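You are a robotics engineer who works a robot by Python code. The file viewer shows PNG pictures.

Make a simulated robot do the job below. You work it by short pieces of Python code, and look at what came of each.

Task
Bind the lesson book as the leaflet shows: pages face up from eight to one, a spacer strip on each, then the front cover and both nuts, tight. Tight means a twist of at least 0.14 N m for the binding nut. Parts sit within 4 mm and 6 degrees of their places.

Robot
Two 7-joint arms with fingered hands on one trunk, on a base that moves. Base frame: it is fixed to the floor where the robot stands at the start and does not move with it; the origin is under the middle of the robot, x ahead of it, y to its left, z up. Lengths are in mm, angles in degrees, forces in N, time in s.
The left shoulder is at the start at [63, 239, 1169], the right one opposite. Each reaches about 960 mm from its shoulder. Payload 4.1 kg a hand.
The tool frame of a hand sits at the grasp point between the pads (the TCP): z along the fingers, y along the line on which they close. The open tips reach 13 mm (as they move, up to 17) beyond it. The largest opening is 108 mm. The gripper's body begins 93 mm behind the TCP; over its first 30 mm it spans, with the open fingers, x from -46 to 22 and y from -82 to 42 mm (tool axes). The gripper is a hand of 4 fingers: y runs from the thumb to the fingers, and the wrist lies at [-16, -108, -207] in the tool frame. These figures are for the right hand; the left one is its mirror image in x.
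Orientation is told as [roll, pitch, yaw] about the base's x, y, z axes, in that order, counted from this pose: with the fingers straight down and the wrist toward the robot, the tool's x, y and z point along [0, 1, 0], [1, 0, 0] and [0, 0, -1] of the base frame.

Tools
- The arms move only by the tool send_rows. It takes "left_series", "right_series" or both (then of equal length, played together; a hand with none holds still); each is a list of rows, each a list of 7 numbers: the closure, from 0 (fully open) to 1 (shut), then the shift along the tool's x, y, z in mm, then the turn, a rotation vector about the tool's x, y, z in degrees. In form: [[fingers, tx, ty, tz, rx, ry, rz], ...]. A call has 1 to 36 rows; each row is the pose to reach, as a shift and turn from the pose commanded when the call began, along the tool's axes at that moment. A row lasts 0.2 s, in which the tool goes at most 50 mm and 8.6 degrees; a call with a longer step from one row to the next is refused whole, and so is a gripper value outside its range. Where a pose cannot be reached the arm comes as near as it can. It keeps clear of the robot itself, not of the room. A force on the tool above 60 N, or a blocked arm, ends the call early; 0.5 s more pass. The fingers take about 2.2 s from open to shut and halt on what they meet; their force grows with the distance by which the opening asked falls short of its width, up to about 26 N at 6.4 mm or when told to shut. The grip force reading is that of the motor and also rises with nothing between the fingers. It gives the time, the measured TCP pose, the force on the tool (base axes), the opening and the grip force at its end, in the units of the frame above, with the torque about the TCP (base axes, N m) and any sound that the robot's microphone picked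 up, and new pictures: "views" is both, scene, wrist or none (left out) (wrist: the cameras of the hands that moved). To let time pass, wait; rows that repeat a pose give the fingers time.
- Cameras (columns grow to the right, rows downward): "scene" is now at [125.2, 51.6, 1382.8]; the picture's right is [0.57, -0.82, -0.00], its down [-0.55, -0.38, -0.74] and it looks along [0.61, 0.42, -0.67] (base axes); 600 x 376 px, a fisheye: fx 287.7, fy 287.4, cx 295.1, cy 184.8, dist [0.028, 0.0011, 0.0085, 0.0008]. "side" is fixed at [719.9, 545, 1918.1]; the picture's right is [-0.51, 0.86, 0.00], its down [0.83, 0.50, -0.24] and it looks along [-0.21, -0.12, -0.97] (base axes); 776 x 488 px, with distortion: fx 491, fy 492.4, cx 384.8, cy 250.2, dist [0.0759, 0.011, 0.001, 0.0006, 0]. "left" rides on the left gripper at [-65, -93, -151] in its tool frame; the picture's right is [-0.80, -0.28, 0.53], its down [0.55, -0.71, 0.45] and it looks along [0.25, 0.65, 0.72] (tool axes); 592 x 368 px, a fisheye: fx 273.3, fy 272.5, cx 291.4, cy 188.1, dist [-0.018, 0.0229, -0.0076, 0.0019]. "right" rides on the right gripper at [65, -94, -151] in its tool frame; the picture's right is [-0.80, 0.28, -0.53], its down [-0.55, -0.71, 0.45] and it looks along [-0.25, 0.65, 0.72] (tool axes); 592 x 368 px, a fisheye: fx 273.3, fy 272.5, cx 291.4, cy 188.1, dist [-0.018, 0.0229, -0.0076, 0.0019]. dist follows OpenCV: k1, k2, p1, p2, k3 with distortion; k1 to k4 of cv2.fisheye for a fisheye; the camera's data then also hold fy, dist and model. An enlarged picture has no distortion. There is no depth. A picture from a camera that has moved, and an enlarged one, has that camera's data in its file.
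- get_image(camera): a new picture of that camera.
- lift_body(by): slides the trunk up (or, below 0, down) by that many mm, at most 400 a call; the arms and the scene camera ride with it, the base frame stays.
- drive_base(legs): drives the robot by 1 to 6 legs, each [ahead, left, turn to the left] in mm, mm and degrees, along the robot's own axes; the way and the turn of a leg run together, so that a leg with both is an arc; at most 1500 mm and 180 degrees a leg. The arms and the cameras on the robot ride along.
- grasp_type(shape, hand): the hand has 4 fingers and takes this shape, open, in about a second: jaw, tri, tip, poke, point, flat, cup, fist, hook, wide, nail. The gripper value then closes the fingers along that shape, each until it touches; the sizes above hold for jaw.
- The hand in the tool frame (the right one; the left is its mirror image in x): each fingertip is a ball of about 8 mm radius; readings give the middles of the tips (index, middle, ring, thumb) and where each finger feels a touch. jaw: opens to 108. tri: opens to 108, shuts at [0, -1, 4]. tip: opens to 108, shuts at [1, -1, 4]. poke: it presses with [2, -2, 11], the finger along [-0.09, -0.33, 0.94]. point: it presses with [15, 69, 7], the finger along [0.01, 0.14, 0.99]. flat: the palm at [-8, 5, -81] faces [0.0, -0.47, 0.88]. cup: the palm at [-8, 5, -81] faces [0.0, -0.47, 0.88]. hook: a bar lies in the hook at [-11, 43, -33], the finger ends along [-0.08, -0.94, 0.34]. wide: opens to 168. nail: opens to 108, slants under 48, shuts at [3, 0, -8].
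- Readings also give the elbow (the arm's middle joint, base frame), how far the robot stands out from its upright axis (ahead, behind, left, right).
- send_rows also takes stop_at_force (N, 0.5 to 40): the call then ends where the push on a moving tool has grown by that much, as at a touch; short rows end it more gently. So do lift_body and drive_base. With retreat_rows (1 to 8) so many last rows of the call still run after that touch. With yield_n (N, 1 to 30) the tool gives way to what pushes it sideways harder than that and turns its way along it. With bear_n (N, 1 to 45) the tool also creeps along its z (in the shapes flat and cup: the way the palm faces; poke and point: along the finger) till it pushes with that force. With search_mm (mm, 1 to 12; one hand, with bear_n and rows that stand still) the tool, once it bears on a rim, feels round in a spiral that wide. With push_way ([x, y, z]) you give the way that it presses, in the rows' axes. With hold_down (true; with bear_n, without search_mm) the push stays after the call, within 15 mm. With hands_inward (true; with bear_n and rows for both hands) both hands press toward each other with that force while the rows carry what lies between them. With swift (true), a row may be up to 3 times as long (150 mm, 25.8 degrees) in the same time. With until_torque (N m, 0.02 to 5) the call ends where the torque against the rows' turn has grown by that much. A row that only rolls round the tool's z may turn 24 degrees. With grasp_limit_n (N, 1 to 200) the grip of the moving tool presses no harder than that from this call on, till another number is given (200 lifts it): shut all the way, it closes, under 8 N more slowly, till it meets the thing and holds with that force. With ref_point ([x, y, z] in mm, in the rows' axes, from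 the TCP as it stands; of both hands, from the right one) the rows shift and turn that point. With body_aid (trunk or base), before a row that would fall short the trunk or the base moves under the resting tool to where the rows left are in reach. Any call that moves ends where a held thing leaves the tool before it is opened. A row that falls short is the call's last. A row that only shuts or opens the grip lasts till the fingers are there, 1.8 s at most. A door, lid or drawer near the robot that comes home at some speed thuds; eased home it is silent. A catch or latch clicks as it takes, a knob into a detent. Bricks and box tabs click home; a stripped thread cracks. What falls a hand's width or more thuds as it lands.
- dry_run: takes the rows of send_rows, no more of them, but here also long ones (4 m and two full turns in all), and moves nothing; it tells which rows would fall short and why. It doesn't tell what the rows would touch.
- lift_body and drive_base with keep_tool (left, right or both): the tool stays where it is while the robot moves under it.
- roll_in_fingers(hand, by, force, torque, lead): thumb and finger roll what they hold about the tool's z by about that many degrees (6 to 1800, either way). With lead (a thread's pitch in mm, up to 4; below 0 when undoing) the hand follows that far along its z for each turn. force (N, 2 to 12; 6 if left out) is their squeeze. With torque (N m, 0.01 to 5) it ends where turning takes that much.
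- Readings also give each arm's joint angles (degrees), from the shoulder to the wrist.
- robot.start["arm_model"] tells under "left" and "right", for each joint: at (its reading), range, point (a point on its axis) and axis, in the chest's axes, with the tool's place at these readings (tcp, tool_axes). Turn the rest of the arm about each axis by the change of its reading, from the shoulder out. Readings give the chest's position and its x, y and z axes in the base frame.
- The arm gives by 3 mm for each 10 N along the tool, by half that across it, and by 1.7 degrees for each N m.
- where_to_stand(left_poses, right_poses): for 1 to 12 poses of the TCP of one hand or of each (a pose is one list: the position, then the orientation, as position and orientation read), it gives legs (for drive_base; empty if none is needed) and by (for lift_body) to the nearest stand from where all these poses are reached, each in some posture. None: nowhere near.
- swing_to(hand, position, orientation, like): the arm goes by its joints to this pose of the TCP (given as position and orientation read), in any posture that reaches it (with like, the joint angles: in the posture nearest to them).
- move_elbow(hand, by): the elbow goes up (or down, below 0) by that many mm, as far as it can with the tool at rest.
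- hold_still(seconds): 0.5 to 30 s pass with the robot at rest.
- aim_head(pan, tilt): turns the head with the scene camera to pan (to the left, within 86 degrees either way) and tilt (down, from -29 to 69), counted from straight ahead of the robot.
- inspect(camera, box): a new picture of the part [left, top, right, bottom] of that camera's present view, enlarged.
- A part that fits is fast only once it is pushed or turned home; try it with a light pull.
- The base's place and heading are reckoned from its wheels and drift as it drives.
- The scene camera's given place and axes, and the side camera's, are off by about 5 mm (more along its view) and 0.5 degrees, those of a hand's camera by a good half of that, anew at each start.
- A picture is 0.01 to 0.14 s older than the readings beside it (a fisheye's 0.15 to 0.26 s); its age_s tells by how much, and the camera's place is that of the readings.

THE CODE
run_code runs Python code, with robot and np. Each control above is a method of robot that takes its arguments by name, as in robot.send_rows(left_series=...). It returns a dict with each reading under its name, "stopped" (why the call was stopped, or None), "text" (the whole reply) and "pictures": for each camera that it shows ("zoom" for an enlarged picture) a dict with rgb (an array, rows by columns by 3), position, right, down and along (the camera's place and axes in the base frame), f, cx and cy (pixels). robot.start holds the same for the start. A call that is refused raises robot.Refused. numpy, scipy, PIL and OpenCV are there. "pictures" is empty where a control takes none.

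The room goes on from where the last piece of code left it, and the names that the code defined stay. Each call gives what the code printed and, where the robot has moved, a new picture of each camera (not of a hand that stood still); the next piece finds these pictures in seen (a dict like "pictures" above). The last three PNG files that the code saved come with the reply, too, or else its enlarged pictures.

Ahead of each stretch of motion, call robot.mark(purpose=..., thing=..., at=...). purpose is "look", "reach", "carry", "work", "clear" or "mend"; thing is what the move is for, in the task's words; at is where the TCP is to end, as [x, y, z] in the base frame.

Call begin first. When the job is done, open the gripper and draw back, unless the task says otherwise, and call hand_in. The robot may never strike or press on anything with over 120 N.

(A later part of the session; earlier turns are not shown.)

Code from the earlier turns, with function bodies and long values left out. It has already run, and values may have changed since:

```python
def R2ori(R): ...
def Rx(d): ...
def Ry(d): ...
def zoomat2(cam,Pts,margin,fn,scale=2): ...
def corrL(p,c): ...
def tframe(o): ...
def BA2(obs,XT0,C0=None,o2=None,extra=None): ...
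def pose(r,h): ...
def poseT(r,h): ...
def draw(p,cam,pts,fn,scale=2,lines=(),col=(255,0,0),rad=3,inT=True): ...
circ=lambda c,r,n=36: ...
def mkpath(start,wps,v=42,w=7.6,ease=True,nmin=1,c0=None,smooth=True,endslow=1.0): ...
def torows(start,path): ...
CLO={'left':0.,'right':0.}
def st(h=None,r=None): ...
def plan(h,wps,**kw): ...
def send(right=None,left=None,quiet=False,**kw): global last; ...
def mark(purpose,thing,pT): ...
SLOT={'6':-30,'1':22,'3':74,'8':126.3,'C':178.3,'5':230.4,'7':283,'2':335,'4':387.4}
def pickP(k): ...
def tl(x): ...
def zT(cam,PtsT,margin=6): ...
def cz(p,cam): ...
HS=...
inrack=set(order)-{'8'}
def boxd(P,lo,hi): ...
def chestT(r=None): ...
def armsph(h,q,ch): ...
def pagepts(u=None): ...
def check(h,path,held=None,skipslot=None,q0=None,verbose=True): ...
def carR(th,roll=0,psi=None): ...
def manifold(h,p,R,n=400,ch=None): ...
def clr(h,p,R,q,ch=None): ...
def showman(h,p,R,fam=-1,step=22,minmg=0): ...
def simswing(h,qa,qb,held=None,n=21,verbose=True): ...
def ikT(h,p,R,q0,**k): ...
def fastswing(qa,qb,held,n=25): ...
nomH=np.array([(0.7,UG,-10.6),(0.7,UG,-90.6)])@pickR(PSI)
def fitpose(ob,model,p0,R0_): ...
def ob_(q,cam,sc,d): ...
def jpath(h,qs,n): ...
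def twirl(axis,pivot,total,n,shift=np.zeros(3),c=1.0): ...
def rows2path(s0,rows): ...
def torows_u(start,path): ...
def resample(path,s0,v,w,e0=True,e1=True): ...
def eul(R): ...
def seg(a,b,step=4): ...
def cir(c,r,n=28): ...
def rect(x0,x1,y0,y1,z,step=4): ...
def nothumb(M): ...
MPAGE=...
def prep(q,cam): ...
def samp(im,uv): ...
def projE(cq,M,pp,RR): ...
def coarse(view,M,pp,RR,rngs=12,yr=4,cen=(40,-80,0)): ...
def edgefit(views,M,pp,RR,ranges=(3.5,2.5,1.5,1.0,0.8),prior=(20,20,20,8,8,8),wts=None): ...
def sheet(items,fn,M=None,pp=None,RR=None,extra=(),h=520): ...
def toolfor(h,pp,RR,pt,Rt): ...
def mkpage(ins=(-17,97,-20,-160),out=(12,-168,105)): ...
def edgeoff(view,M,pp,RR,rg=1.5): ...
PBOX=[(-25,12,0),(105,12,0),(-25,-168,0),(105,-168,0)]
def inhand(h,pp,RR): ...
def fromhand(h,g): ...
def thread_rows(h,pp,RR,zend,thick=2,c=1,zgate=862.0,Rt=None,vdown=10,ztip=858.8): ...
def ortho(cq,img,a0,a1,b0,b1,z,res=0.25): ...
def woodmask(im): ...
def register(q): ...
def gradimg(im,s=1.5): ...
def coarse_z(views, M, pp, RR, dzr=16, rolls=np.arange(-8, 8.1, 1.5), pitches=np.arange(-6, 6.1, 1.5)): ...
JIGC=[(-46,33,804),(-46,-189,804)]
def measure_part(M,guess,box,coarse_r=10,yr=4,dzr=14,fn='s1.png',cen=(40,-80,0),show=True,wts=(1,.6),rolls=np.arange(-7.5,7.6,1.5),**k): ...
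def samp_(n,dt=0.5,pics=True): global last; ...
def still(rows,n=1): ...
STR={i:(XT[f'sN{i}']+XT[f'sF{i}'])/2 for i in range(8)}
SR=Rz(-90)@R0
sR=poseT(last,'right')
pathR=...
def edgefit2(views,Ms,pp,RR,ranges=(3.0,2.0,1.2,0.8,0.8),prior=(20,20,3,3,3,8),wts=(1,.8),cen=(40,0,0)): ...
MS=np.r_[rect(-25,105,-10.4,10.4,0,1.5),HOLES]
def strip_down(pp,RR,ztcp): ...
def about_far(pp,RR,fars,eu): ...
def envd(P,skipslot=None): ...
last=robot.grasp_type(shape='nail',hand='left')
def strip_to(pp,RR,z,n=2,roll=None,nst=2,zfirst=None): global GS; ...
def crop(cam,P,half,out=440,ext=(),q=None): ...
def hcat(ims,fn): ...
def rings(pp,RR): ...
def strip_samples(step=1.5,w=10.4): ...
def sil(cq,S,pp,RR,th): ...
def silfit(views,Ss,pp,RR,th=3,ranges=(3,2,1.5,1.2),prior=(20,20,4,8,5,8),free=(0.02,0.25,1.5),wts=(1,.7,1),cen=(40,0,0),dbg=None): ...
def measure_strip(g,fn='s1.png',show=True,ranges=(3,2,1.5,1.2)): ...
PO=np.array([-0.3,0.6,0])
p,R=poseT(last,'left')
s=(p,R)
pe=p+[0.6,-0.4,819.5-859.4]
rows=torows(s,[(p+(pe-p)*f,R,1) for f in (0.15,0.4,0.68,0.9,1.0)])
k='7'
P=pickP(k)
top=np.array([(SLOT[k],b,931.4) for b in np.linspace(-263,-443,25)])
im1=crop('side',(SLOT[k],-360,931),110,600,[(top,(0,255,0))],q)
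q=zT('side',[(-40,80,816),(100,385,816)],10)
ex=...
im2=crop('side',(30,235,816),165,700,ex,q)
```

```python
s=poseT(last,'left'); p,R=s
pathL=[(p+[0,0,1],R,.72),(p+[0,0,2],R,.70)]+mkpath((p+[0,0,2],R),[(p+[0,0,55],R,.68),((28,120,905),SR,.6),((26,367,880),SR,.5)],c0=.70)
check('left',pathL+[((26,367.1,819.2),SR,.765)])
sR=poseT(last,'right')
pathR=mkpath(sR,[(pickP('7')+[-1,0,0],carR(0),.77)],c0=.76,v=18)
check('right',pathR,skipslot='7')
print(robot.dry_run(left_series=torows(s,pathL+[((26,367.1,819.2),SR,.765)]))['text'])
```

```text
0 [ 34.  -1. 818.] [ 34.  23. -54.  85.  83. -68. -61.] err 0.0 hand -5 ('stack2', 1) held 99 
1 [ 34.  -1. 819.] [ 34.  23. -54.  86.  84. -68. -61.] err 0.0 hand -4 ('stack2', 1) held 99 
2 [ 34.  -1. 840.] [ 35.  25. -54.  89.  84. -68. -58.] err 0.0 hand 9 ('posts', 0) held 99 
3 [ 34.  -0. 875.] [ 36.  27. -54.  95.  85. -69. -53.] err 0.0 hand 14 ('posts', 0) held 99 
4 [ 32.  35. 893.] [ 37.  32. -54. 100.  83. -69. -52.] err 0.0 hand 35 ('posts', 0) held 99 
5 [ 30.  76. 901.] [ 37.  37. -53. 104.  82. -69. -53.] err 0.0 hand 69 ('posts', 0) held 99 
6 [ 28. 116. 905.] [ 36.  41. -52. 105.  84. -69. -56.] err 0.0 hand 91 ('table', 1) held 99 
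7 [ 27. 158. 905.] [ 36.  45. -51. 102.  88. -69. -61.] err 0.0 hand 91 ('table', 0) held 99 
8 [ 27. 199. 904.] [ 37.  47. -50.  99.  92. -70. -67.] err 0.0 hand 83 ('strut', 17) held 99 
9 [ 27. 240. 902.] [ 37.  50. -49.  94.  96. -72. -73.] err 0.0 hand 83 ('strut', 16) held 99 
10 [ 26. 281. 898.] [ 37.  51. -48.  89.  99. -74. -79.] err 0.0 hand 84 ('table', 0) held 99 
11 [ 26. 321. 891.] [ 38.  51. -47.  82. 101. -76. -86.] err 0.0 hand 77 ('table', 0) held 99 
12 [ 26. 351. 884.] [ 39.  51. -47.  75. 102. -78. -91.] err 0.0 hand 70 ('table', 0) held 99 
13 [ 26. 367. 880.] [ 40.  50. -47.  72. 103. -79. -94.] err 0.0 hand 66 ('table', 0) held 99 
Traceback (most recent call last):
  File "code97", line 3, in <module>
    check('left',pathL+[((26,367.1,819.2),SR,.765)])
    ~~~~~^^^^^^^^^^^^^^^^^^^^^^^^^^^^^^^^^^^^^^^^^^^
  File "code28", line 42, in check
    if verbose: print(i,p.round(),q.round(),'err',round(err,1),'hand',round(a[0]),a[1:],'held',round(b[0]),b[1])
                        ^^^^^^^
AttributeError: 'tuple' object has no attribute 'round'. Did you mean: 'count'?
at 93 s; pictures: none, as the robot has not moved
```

```python
A=lambda *x:np.array(x,float)
check('left',[(A(26,367.1,819.2),SR,.765)],q0=[40,50,-47,72,103,-79,-94])
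sR=poseT(last,'right')
pathR=mkpath(sR,[(pickP('7')+[-1,0,0],carR(0),.77)],c0=.76,v=18)
check('right',pathR,skipslot='7')
print(robot.dry_run(left_series=torows(s,pathL+[(A(26,367.1,819.2),SR,.765)]))['text'])
print([j['range'] for j in robot.start['arm_model']['left']['joints']] if 'joints' in robot.start['arm_model']['left'] else robot.start['arm_model']['left'])
```

```text
0 [ 26. 367. 819.] [  40.   44.  -48.   60.  101.  -77. -102.] err 0.0 hand 5 ('table', 0) held 99 
0 [ 284. -416.  957.] [ 10.  74. -39. 105.  35. -33.  76.] err 0.0 hand -5 ('tab7', 1) held 99 
1 [ 283. -416.  940.] [  9.  72. -39. 104.  34. -32.  75.] err 0.0 hand -6 ('tab7', 1) held 99 
2 [ 282. -417.  924.] [  9.  70. -39. 102.  32. -31.  75.] err 0.0 hand -6 ('pg7', 1) held 99 
3 [ 282. -417.  917.] [  9.  69. -39. 101.  32. -31.  74.] err 0.0 hand -6 ('pg7', 0) held 99 
every row is in reach
left fingertips at the last pose, as now bent (base frame): [[372.0, 868.0, 828.0], [377.0, 889.0, 879.0], [393.0, 897.0, 887.0], [364.0, 897.0, 829.0]]
{'at': [-19.0, 82.56, 46.94, 136.44, 84.01, -84.69, 36.71], 'range': [[-66.0, 170.0], [-23.0, 147.0], [-147.0, 147.0], [2.0, 144.0], [-164.0, 164.0], [-115.0, 115.0], [-172.0, 172.0]], 'point': [[66.4, 163.5, 0.8], [59.3, 236.7, 2.1], [43.8, 349.9, -10.2], [34.6, 619.3, -23.5], [124.3, 581.5, 28.3], [310.5, 499.8, 143.6], [343.8, 499.9, 99.9]], 'axis': [[0.0009, -0.9548, -0.2973], [0.9465, 0.0968, -0.3079], [0.1353, -0.9851, 0.1064], [0.4915, -0.0265, -0.8705], [-0.691, 0.5965, -0.4083], [-0.4759, -0.8005, -0.3642], [-0.6057, -0.0018, 0.7957]], 'slides': [False, False, False, False, False, False, False], 'tcp': [419.7, 484.1, -62.8], 'tool_axes': [[0.0004, 1.0, 0.0026], [1.0, -0.0004, 0.0049], [0.0049, 0.0026, -1.0]]}
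at 93 s; pictures: scene, side
```

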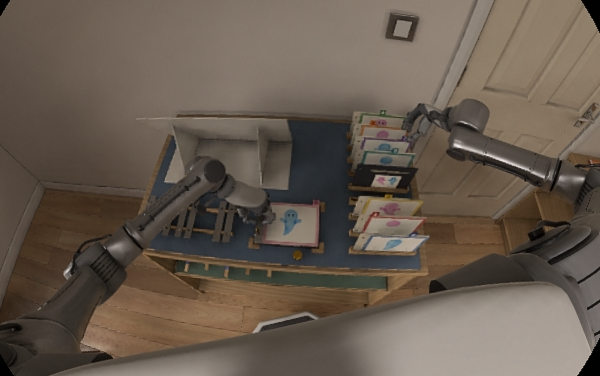

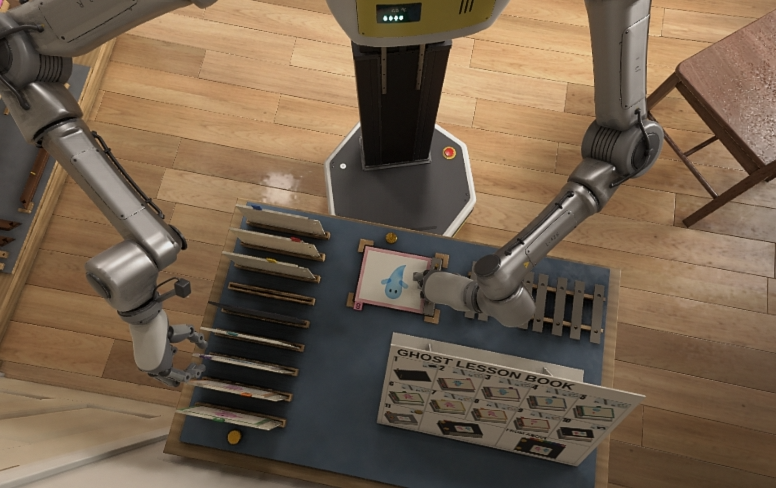

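```python
s=poseT(last,'left'); p,R=s
pathL=[(p+[0,0,1],R,.70),(p+[0,0,2],R,.68),(p+[0,0,3],R,.67)]+mkpath((p+[0,0,3],R),[(p+[0,2,55],R,.6),((28,130,905),SR,.3)],c0=.67)
mark('clear','spacer strip',(28,130,905))
send(left=still(torows(s,pathL),1))
robot.grasp_type(shape='tri',hand='left'); CLO['left']=0
last=robot.hold_still(seconds=0.5) if False else last
q=zT('side',[(-40,30,816),(120,-180,816)],10)
g=(A(-0.3,0.6,811.2),np.eye(3))
ex=[(MS[:,:3]+g[0],(0,255,0))]
hcat([crop('side',(40,0,811),80,440,ex),crop('scene',(40,0,811),80,440,ex),crop('scene',(40,-70,811),130,440)],'s1.png')
```

```text
left T [ 26.4 130.4 903.3] ori [ -0.3   0.3 -89.7] open 72.4 gf 0.1 F [-0.4 -0.9  0.4] tq [-0.01  0.01  0.01] q [ 34.  40. -48. 104.  82. -73. -57.] tips [[-0.4, 44.5, 3.8], [8.7, -4.0, -50.6], [27.2, -6.7, -59.8], [5.0, -46.7, 3.5]] {}
t 96.6 stopped None chest z 1373.2 {}
at 98 s; pictures: scene, left, side, s1.png
```

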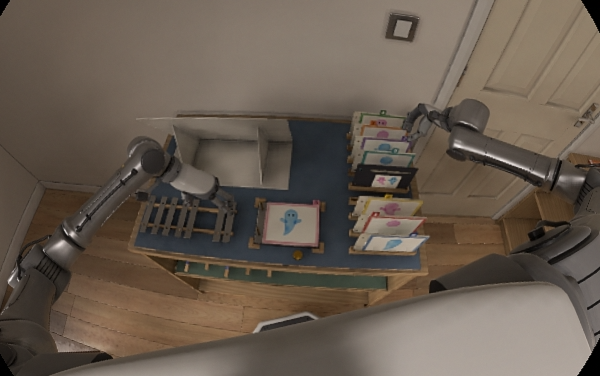

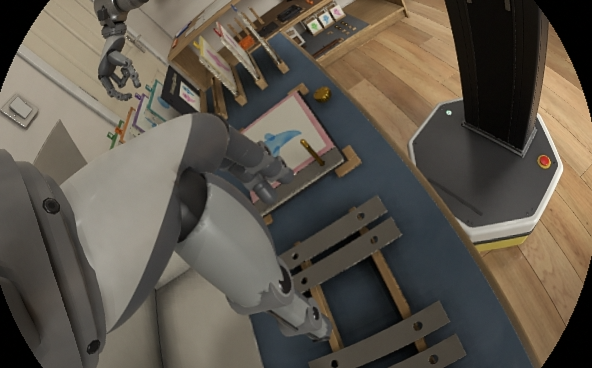

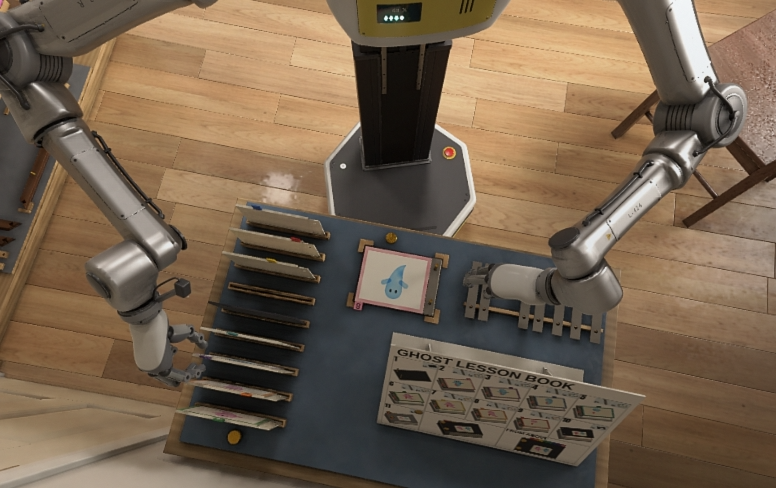

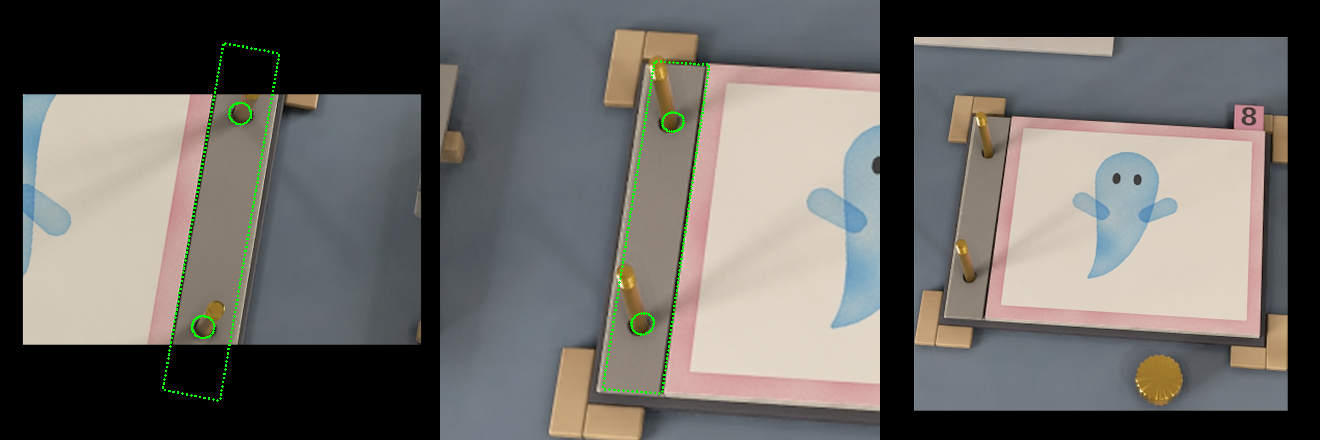

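```python
k='7'
sL=poseT(last,'left'); sR=poseT(last,'right')
pathL=mkpath(sL,[(A(26,260,895),SR,.5),(A(26,367.1,858),SR,.765)],c0=0.1,v=36)
pathR=mkpath(sR,[(pickP(k)+[-1,0,0],carR(0),.78)],c0=.76,v=12)
print(len(pathL),len(pathR))
mark('reach','page 7',pickP(k))
send(left=torows(sL,pathL),right=torows(sR,pathR))
send(right=[[1,0,0,0,0,0,0]]*2,grasp_limit_n=15)
print(nomH, PBOX)
```

```text
9 6
left T [ 27.1 368.4 859.6] ori [  0.1  -0.4 -90.2] open 27.9 gf 0.0 F [-0.1 -0.5  0.2] tq [0.02 0.02 0.01] q [ 36.  46. -40.  69.  96. -83. -96.] tips [[-8.9, 19.9, 4.1], [9.4, 21.7, 3.8], [27.2, -6.7, -59.8], [0.6, -22.8, 3.4]] {}
right T [ 280.5 -418.   919.8] ori [19.   0.3  0.1] open 25.4 gf 0.1 F [-0.4 -0.4  0.1] tq [-0.   -0.04 -0.01] q [  8.  70. -40. 101.  32. -30.  74.] tips [[8.7, 20.2, 4.1], [-9.7, 18.7, 3.8], [-27.0, -7.4, -59.9], [-0.7, -19.9, 2.8]] {}
t 99.8 stopped None chest z 1373.1 {}
right T [ 280.9 -418.2  919.6] ori [19.   0.3  0.1] open 2.5 gf 14.4 F [ 1.   0.1 -0.4] tq [-0.04 -0.1   0.03] q [  8.  70. -40. 101.  32. -30.  74.] tips [[8.8, 6.1, 4.5], [-10.3, 6.9, 4.9], [-27.2, -7.5, -62.2], [1.0, -10.8, 2.9]] {'right_touch': [[9.8, 0.4, 4.3], [-10.6, 0.8, 4.6], None, [1.0, -5.0, 2.2]]}
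t 101.5 stopped None chest z 1373.1 {}
[[130.81   0.7   56.25]
 [104.77   0.7  131.89]] [(-25, 12, 0), (105, 12, 0), (-25, -168, 0), (105, -168, 0)]
at 101 s; pictures: scene, right, left, side
```

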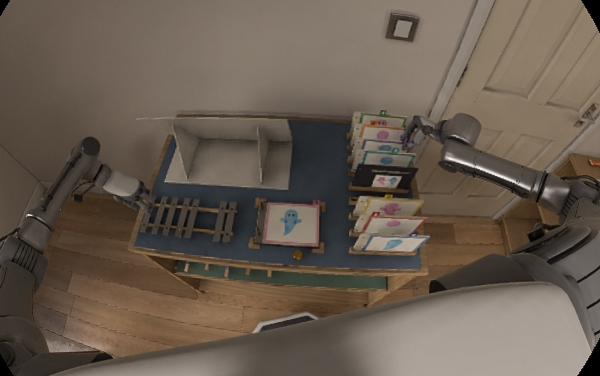

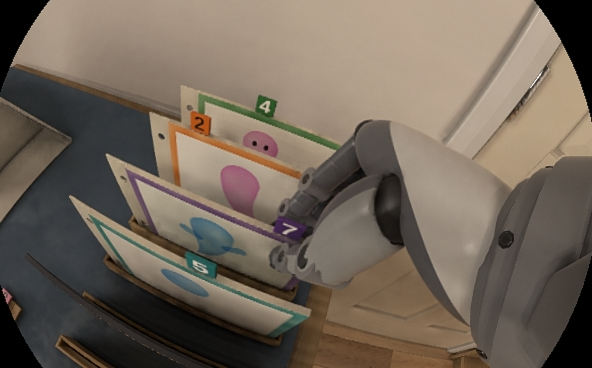

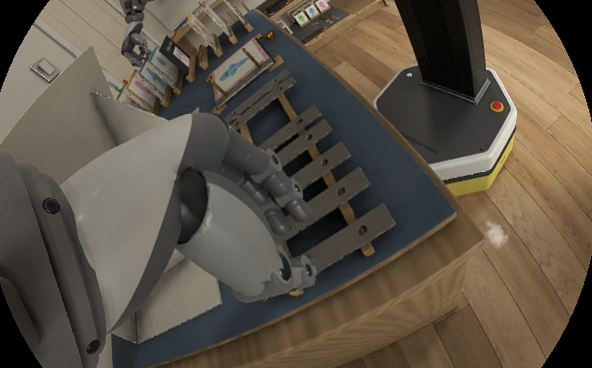

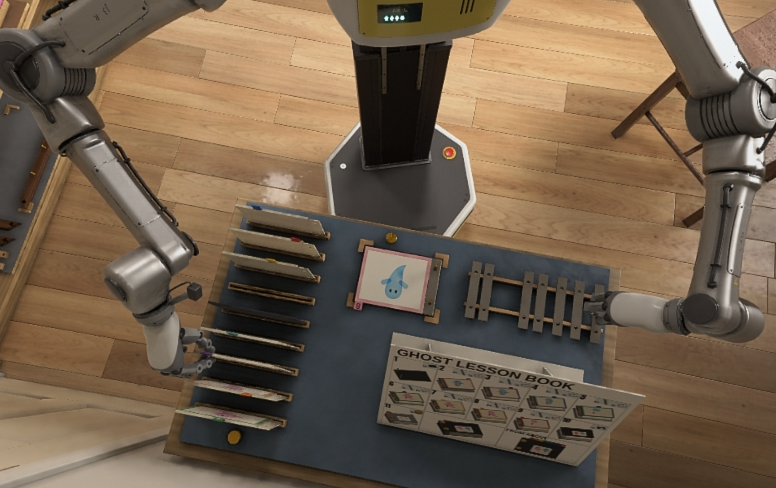

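```python
def Gpage(k,sag=4.0):
    # page pose in the tool frame, from where it stands in the rack and where the hand gripped it, plus the sag
    p,R=poseT(last,'right')
    near=R.T@(A(SLOT[k],-274.7,931.4-105)-p); ex=R.T@A(0,0,1); ez=R.T@A(-1,0,0); near[1]=-1.0
    Rg=np.c_[ex,np.cross(ez,ex),ez]; D=Ry(-sag) if (Ry(-sag)@near)[2]>near[2] else Ry(sag); c=A(0,0,4)
    return c+D@(near-c),D@Rg
def tool_for_G(G,pt,Rt):
    R=Rt@G[1].T; return A(*pt)-R@G[0],R
RTP=Rx(-12)@Ry(-2)
GP=Gpage(k); print(GP[0].round(1),GP[1].round(2))
ph,Rh=tool_for_G(GP,(0,0,876),RTP); print(ph.round(1),R2ori(Rh).round(1),R2ori(carR(90,12)).round(1))
def heldpts(G):
    g=np.array([(x,y,0) for x in np.linspace(-25,105,8) for y in np.linspace(12,-168,10)]); return g@G[1].T+G[0]
sR=poseT(last,'right'); p,R=sR
wps=[(p+[0,0,40],R,1),(p+[-3,8,140],R,1),(A(215,-335,1080),carR(22,0),1),(A(125,-212,1048),carR(63,2),1),(A(97,-155,972),carR(85,6),1),(ph,Rh,1)]
path=mkpath(sR,wps,c0=1,v=40,w=7)
check('right',path,held=heldpts(GP),skipslot=k)
rows=torows(sR,path); print(robot.dry_run(right_series=rows)['text'])
```

```text
[ 96.   -1.  141.9] [[ 0.39  0.92 -0.  ]
 [-0.01  0.   -1.  ]
 [-0.92  0.39  0.01]]
[  93.1 -140.3  907.4] [-59.   78.  -81.8] [-71.  78. -90.]
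0 [ 281. -418.  939.] [  9.  72. -39. 103.  34. -32.  75.] err 0.0 hand -8 ('pg7', 1) held -1 pg7
1 [ 281. -418.  971.] [ 10.  76. -38. 107.  37. -33.  75.] err 0.0 hand 7 ('tab7', 1) held -1 pg7
2 [ 280. -417. 1009.] [ 10.  81. -37. 111.  40. -35.  76.] err 0.0 hand 45 ('tab7', 1) held -1 pg7
3 [ 279. -413. 1047.] [ 12.  85. -36. 115.  44. -37.  77.] err 0.0 hand 83 ('tab7', 1) held 1 pg7
4 [ 265. -394. 1070.] [ 16.  87. -37. 119.  51. -42.  77.] err 0.0 hand 106 ('tab7', 1) held 20 tab5
5 [ 246. -371. 1076.] [ 21.  87. -39. 121.  60. -49.  76.] err 0.0 hand 112 ('tab5', 1) held 11 tab5
6 [ 227. -350. 1079.] [ 26.  85. -40. 122.  67. -56.  75.] err 0.0 hand 114 ('tab5', 1) held 28 pgC
7 [ 209. -328. 1080.] [ 31.  83. -41. 122.  74. -62.  76.] err 0.0 hand 120 ('tab5', 1) held 38 pgC
8 [ 193. -307. 1078.] [ 35.  80. -43. 121.  79. -68.  77.] err 0.0 hand 128 ('tab5', 4) held 60 pgC
9 [ 177. -286. 1075.] [ 38.  77. -45. 120.  85. -72.  78.] err 0.0 hand 125 ('pgC', 1) held 46 tab3
10 [ 161. -266. 1070.] [ 41.  74. -47. 117.  90. -76.  79.] err 0.0 hand 121 ('pgC', 1) held 50 tab3
11 [ 147. -246. 1063.] [ 44.  71. -50. 115.  94. -79.  80.] err 0.0 hand 112 ('pgC', 4) held 52 leaf
12 [ 134. -227. 1055.] [ 46.  67. -53. 111.  99. -81.  81.] err 0.0 hand 101 ('pgC', 6) held 58 tab1
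13 [ 123. -209. 1046.] [ 48.  64. -55. 107. 104. -83.  82.] err 0.0 hand 93 ('pgC', 6) held 67 pg1
14 [ 114. -193. 1033.] [ 50.  60. -58. 102. 108. -85.  81.] err 0.0 hand 86 ('pgC', 6) held 67 strut
15 [ 107. -178. 1014.] [ 51.  55. -61.  95. 112. -87.  80.] err 0.0 hand 66 ('pgC', 11) held 62 strut
16 [  99. -161.  986.] [ 51.  50. -63.  87. 114. -89.  79.] err 0.0 hand 48 ('pgC', 11) held 62 strut
17 [  95. -148.  950.] [ 51.  45. -66.  82. 114. -88.  80.] err 0.0 hand 41 ('pgC', 15) held 58 strut
18 [  93. -143.  922.] [ 50.  43. -68.  77. 113. -87.  80.] err 0.0 hand 37 ('pgC', 15) held 30 posts
19 [  93. -140.  907.] [ 50.  41. -69.  75. 113. -87.  80.] err 0.0 hand 35 ('leaf', 19) held 15 posts
every row is in reach
right fingertips at the last pose, as now bent (base frame): [[601.0, 436.0, 896.0], [600.0, 417.0, 900.0], [664.0, 400.0, 924.0], [600.0, 431.0, 914.0]]
at 101 s; pictures: scene, side
```

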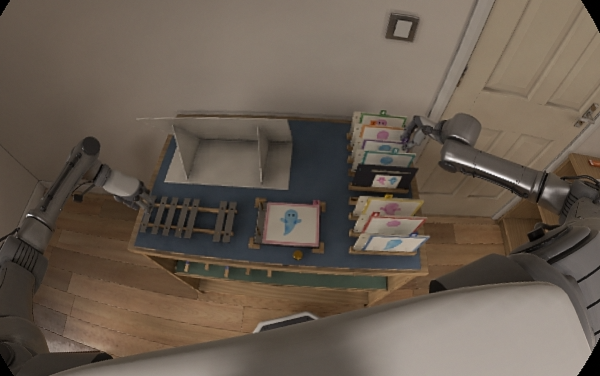

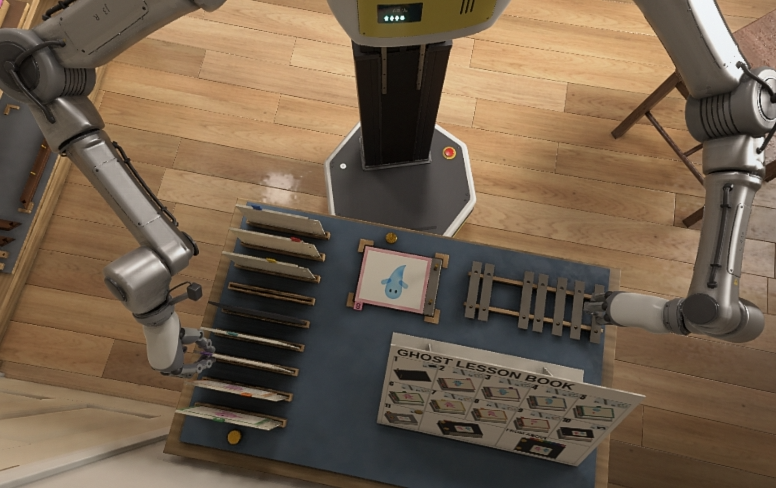

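```python
ph,Rh=tool_for_G(GP,(0,0,884),RTP)
wps=[(p+[0,0,40],R,1),(p+[-2,5,152],R,1),(A(215,-335,1094),carR(22,0),1),(A(125,-212,1052),carR(63,2),1),(A(97,-155,975),carR(85,6),1),(ph,Rh,1)]
path=mkpath(sR,wps,c0=1,v=40,w=7)
rows=torows(sR,path); print(len(rows),robot.dry_run(right_series=rows)['text'][:80])
mark('carry','page 7',ph)
send(right=still(rows,2))
inrack=[x for x in inrack if x!='7'] if isinstance(inrack,list) else set(inrack)-{'7'}
g=fromhand('right',GP); print('guess',g[0].round(1),eul(g[1]).round(1))
pp,RR=measure_part(MPAGE,g,PBOX,10,4)
```

```text
20 every row is in reach
right fingertips at the last pose, as now bent (base frame
right T [  92.6 -141.4  912.7] ori [-57.4  77.9 -80.4] open 2.1 gf 14.7 F [-0.5  0.9 -0.9] tq [ 0.01  0.01 -0.02] q [ 44.  40. -59.  78. 106. -93.  84.] tips [[9.0, 7.2, 3.7], [-9.3, 3.9, 2.9], [-27.0, -4.0, -71.3], [0.7, -9.5, 2.7]] {'right_touch': [[9.7, 1.6, 3.6], [-8.4, -1.1, 4.1], None, [0.5, -4.8, 2.1]]}
t 107.1 stopped None chest z 1372.2 {}
guess [  0.1  -0.8 880.7] [-12.   -2.3   0.3]
part [  4.57  -3.34 864.2 ] [-19.2   -1.44  -1.04] far hole [ 84.54  -4.8  866.2 ] (0.18, 0.83) reg [[0.06, 0.74], [0.51, 0.5]]
at 107 s; pictures: scene, right, side, s1.png
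```

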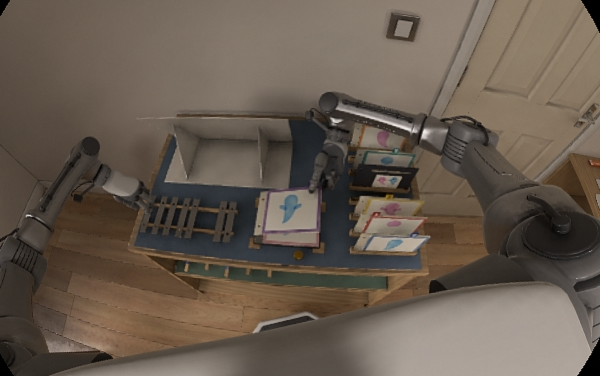

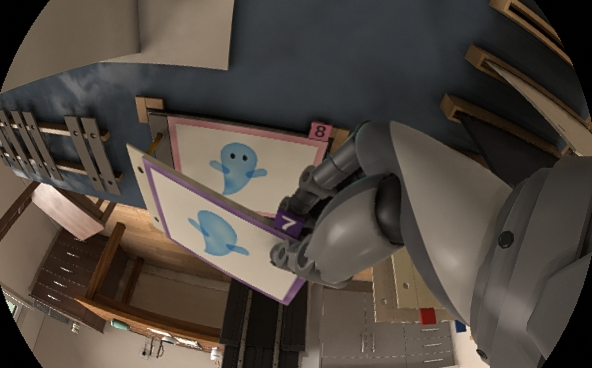

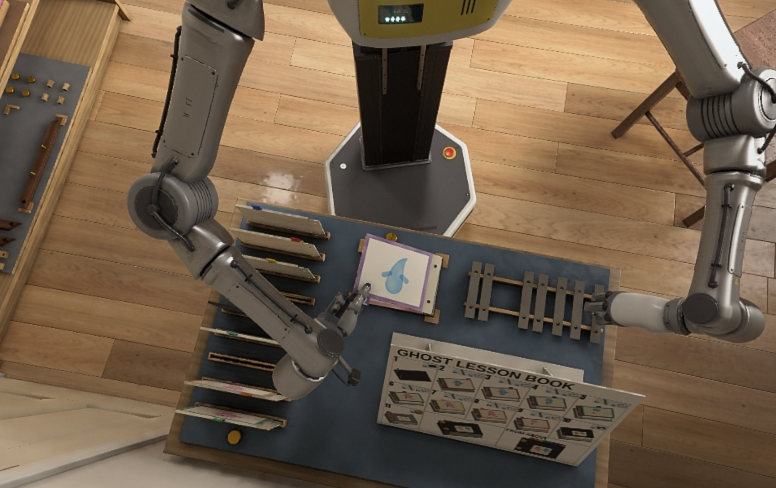

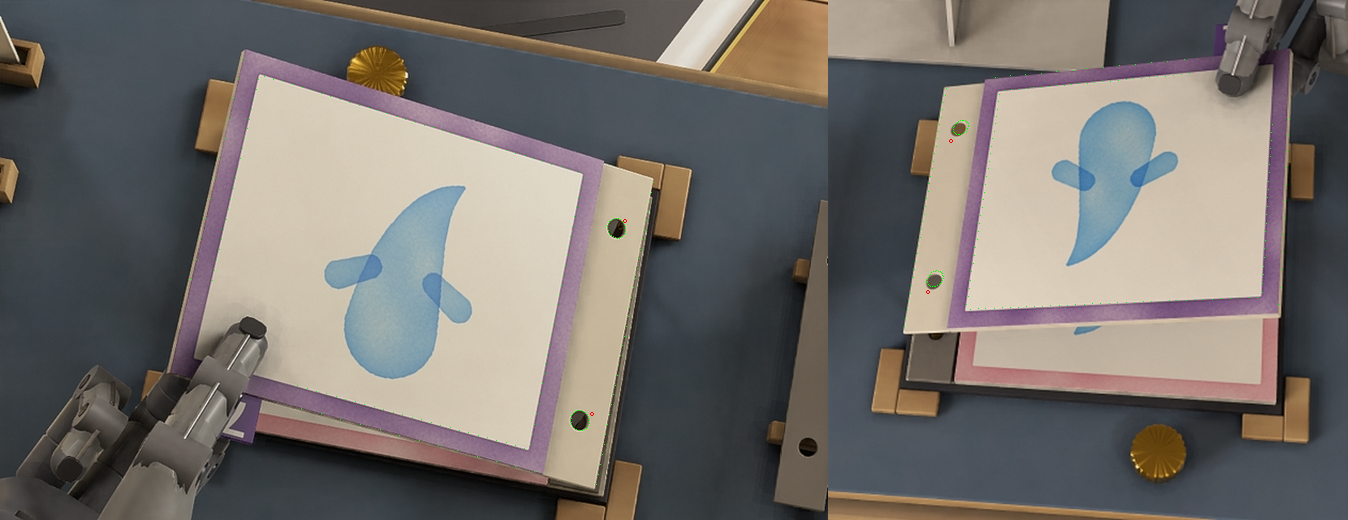

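```python
pp,RR=measure_part(MPAGE,(pp,RR),PBOX,0,0,dzr=5,rolls=np.arange(-3,3.1,.75))
def holes_view(pp,RR,fn='s2.png',cams=('side','scene'),th=2):
    ims=[]
    E=[(np.r_[cir((0,0,0),4,24),cir((80,0,0),4,24)][:,:3]@RR.T+pp,(0,255,0)),(np.r_[cir((0,0,858.8),1.8,14),cir((80,0,858.8),1.8,14)][:,:3]+PO,(255,0,0))]
    for cam in cams:
        q=zT(cam,[pp+RR@A(-14,-14,0),pp+RR@A(94,14,0),pp+RR@A(-14,14,0),pp+RR@A(94,-14,0)],6)
        if cam=='scene':
            qs,reg=register(zT('scene',np.r_[np.array(PBOX,float)@RR.T+pp,JIGC],5)); q=dict(q); q['position']=qs['position']
        for x in (0,80): ims.append(crop(cam,pp+x*RR[:,0],13,330,E,q))
    hcat(ims,fn)
holes_view(pp,RR)
```

```text
part [  4.67  -3.33 864.25] [-19.19  -1.4   -1.07] far hole [ 84.63  -4.82 866.21] (0.17, 0.82) reg [[0.08, 0.73], [0.52, 0.5]]
at 107 s; pictures: s1.png, s2.png
```

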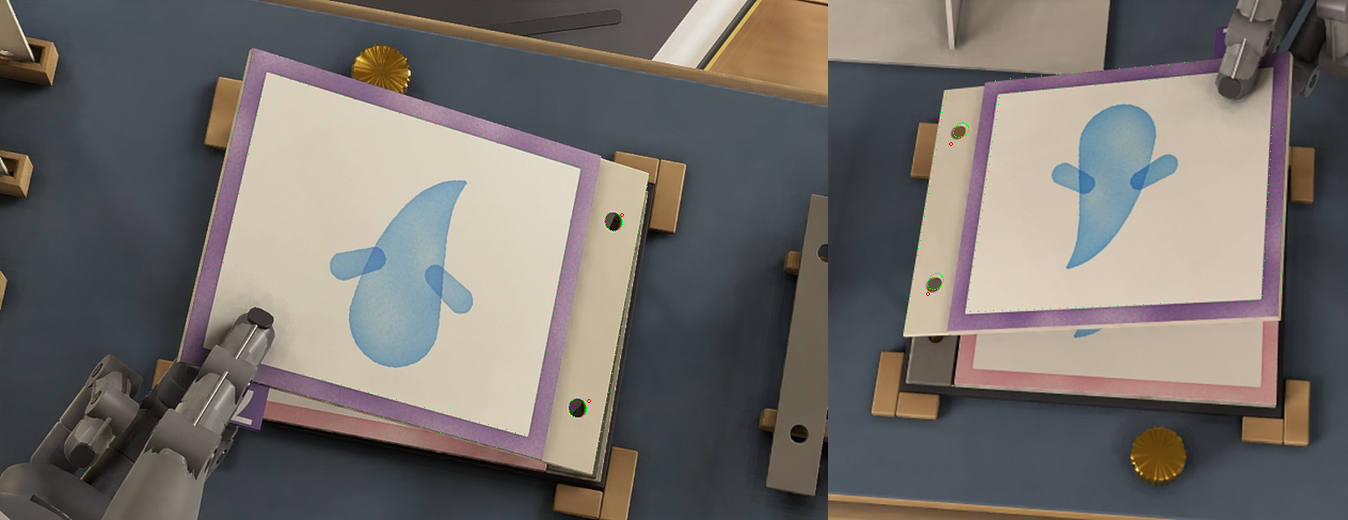

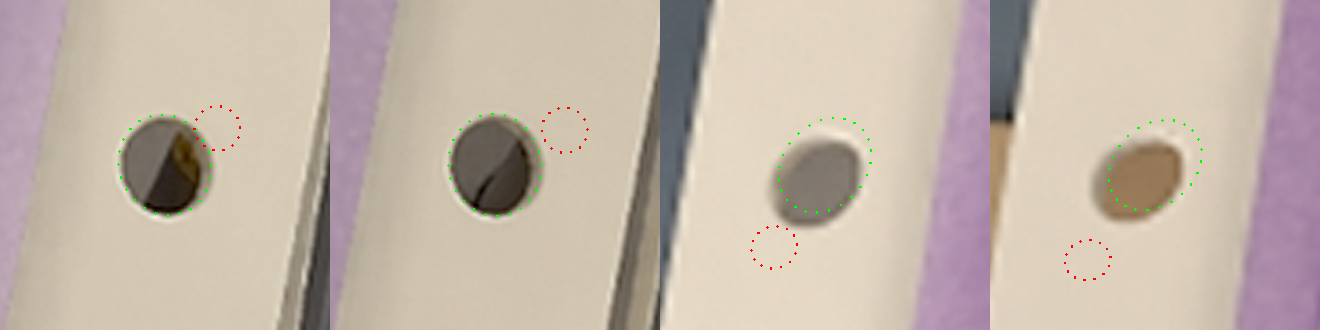

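```python
E=[(np.r_[cir((0,0,0),4,24),cir((80,0,0),4,24)][:,:3]@RR.T+pp,(0,255,0)),(np.r_[cir((0,0,858.8),1.8,14),cir((80,0,858.8),1.8,14)][:,:3]+PO,(255,0,0)),(MPAGE[:,:3]@RR.T+pp,(0,255,255))]
q=zT('right',[(110,15,866),(-30,15,866),(110,15,810),(110,-40,810),(-30,-40,890)],6)
q2=zT('scene',[(110,15,866),(-40,25,866),(-40,25,810),(110,-40,810),(-30,-40,890)],6)
hcat([crop('right',(70,0,850),55,660,E,q),crop('scene',(0,0,850),45,660,E,q2)],'s1.png')
```

```text
at 107 s; pictures: s1.png
```

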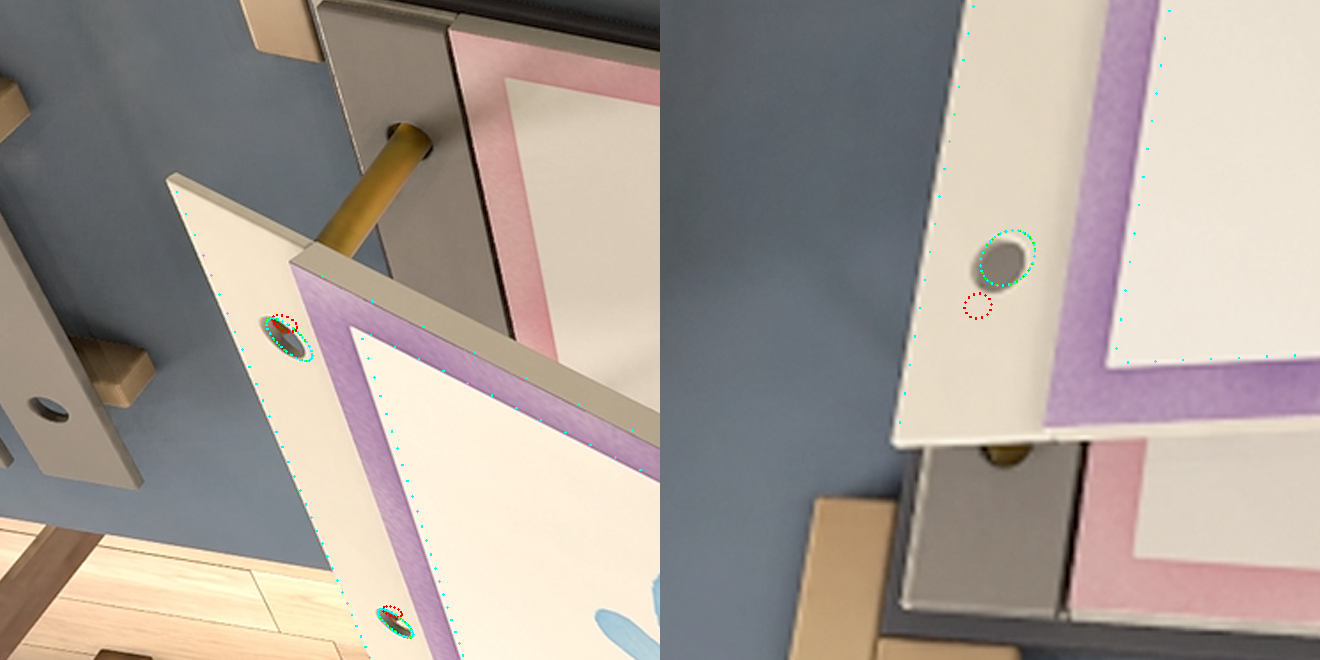

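```python
GP7=inhand('right',pp,RR); GP7nom=GP
def page_to(pp,RR,zs,roll=-11,pitch=-1.0,th=2,nst=2,d=(0,0),via=None,chk=True):
    global GP
    GP=inhand('right',pp,RR); s=poseT(last,'right'); path=[]
    rolls=roll if np.ndim(roll) else [roll]*len(zs)
    for z,ro in zip(zs,rolls):
        Rt=Ry(pitch)@Rx(ro); off=(Rt@A(40,0,-th/2))[:2]-[40,0]
        path.append((*tool_for_G(GP,(*(PO[:2]-off+np.array(d)),z),Rt),1))
    if chk: check('right',path)
    return still(torows(s,path),nst),path
rows,path=page_to(pp,RR,[866,864],roll=[-14.5,-11])
print(np.round(rows,1))
mark('carry','page 7',path[-1][0])
send(right=rows)
pp,RR=measure_part(MPAGE,fromhand('right',GP),PBOX,4,2,dzr=6,rolls=np.arange(-3,3.1,.75))
holes_view(pp,RR,cams=('side','right'))
```

```text
0 [  91. -139.  903.] [ 44.  39. -59.  73. 107. -91.  77.] err 0.0 hand 34 ('pg5', 17) held 99 
1 [  91. -141.  892.] [ 44.  38. -60.  71. 108. -90.  72.] err 0.0 hand 21 ('pg5', 17) held 99 
[[ 1.   3.3  9.4  3.8  2.  -1.1 -4.3]
 [ 1.   3.5 20.1  4.2  3.3 -1.  -7.5]
 [ 1.   3.5 20.1  4.2  3.3 -1.  -7.5]
 [ 1.   3.5 20.1  4.2  3.3 -1.  -7.5]]
right T [  91.  -140.2  891.7] ori [-40.9  85.7 -62.5] open 2.1 gf 14.9 F [-0.7  1.  -1.4] tq [-0.02 -0.02  0.01] q [ 42.  38. -57.  72. 106. -91.  73.] tips [[9.0, 7.2, 3.7], [-9.3, 3.9, 2.9], [-27.0, -4.0, -71.3], [0.7, -9.5, 2.7]] {'right_touch': [[9.5, 2.5, 4.3], [-9.0, -1.6, 2.5], None, [0.5, -5.6, 2.1]]}
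t 108.4 stopped None chest z 1372.2 {}
part [  0.34   0.1  859.43] [-12.02  -1.98   0.09] far hole [ 80.29   0.23 862.19] (0.12, 0.92) reg [[0.21, 0.87], [0.66, 0.68]]
at 108 s; pictures: scene, right, side, s1.png, s2.png
```

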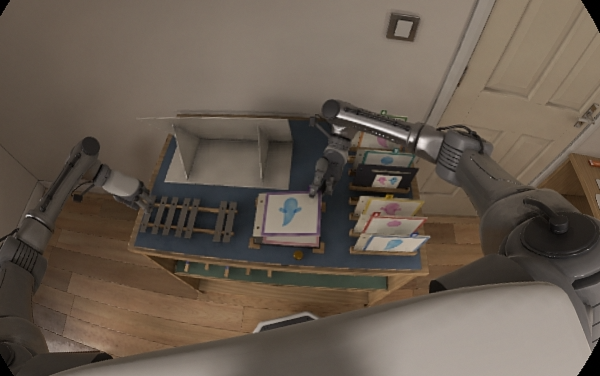

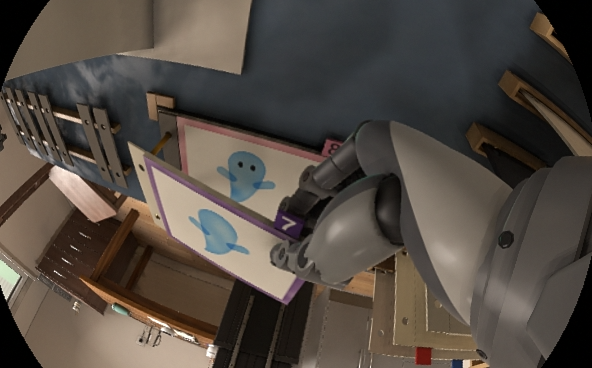

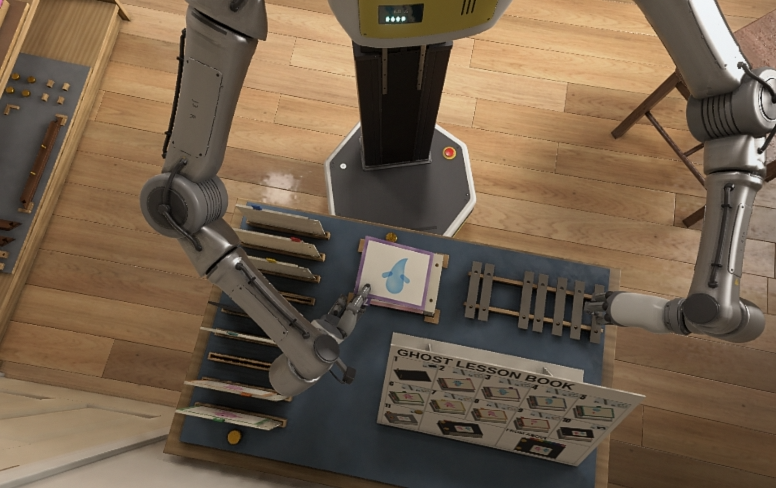

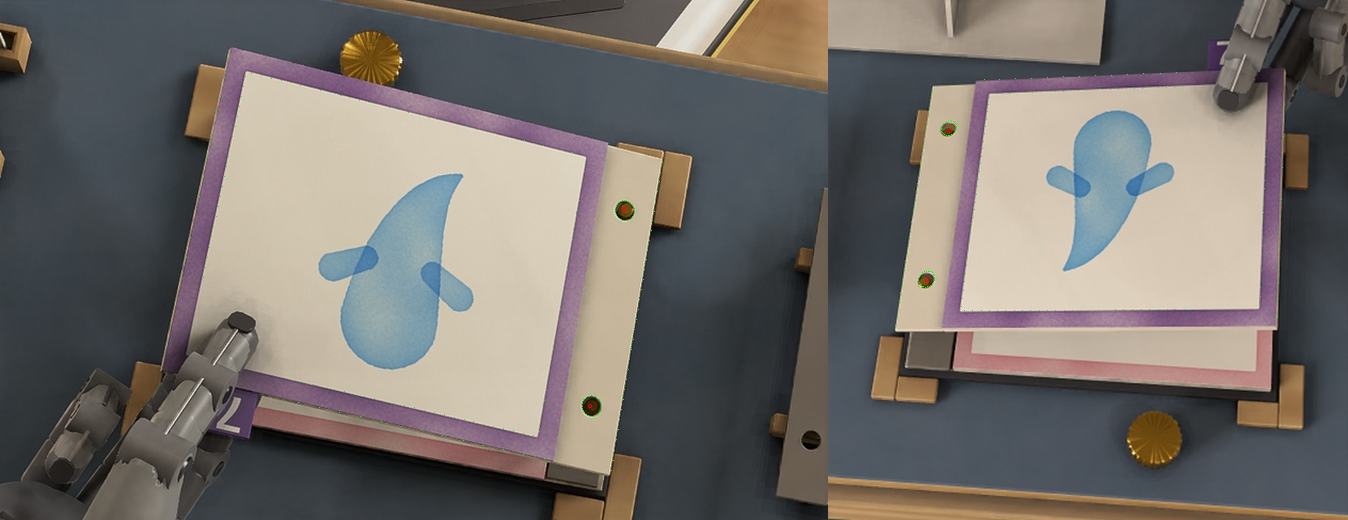

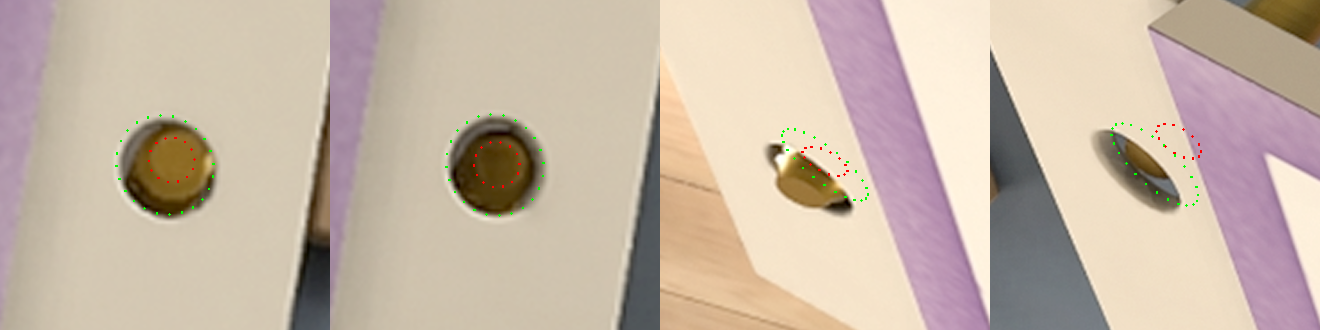

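```python
pp=pp+[0,0,-1.2]
for z,ro in [(845,-12),(835,-14),(825,-16),(820,-17),(820,-19),(818,-20)]:
    print(z,ro,end=' '); rows,path=page_to(pp,RR,[z],roll=ro,pitch=-1.5)
print(HS)
```

```text
845 -12 0 [  90. -140.  878.] [ 43.  36. -58.  67. 107. -91.  70.] err 0.0 hand 17 ('pg5', 17) held 99 
835 -14 0 [  90. -138.  873.] [ 43.  35. -59.  67. 106. -91.  71.] err 0.0 hand 20 ('pg5', 17) held 99 
825 -16 0 [  90. -137.  867.] [ 44.  34. -60.  66. 105. -91.  73.] err 0.0 hand 20 ('stack2', 6) held 99 
820 -17 0 [  90. -136.  865.] [ 44.  34. -61.  65. 105. -91.  73.] err 0.0 hand 18 ('stack2', 6) held 99 
820 -19 0 [  90. -135.  870.] [ 45.  34. -61.  66. 105. -92.  76.] err 0.0 hand 23 ('leaf', 19) held 99 
818 -20 0 [  90. -134.  870.] [ 45.  34. -62.  67. 105. -92.  77.] err 0.0 hand 20 ('leaf', 19) held 99 
[[  13.    6.    4.    9.]
 [ -10.    6.    4.    9.]
 [   1.  -11.    3.    9.]
 [  10.   18.  -15.   10.]
 [ -10.   20.  -15.   11.]
 [  10.   25.  -35.   11.]
 [ -10.   33.  -32.   11.]
 [ -28.   25.  -45.   11.]
 [ -28.    5.  -40.   10.]
 [  10.   28.  -75.   14.]
 [ -12.   30.  -78.   14.]
 [ -35.   25.  -75.   14.]
 [   3.  -25.  -12.   11.]
 [   5.  -45.  -35.   14.]
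 [   5.  -45.  -70.   20.]
 [ -12.    0. -105.   35.]
 [ -14.  -30. -125.   38.]
 [ -16.  -60. -150.   42.]
 [ -16.  -80. -170.   42.]
 [  68. -102. -160.   21.]
 [  40.  -95. -160.   12.]
 [ -16. -108. -207.   46.]]
at 108 s; pictures: none, as the robot has not moved
```

```python
rows,path=page_to(pp,RR,[854,847,838,829,823,821],roll=[-12,-12.5,-13.7,-15.3,-16.5,-17],pitch=-1.5,nst=1,d=(0.3,-0.2),chk=False)
mark('carry','page 7',path[-1][0])
send(right=rows,stop_at_force=3.5)
pp,RR=measure_part(MPAGE,fromhand('right',GP),PBOX,4,2,dzr=6,rolls=np.arange(-3,3.1,.75))
```

```text
right T [  91.2 -135.5  867. ] ori [-59.2  81.3 -81. ] open 1.1 gf 14.8 F [-0.4 -2.3  0.1] tq [-0.04 -0.05  0.02] q [ 43.  34. -59.  66. 104. -92.  74.] tips [[9.9, 7.2, 3.9], [-9.3, 3.9, 2.9], [-27.0, -4.0, -71.3], [1.7, -10.9, 3.5]] {'right_touch': [[10.2, 1.7, 3.9], [-7.4, -0.6, 4.4], None, [-0.4, -4.6, 2.2]]}
t 110.4 stopped None chest z 1372.2 {}
part [  0.21   0.84 822.45] [-16.95  -2.26   0.5 ] far hole [ 80.14   1.54 825.6 ] (0.1, 0.93) reg [[0.03, 0.81], [0.5, 0.53]]
at 110 s; pictures: scene, right, side, s1.png
```

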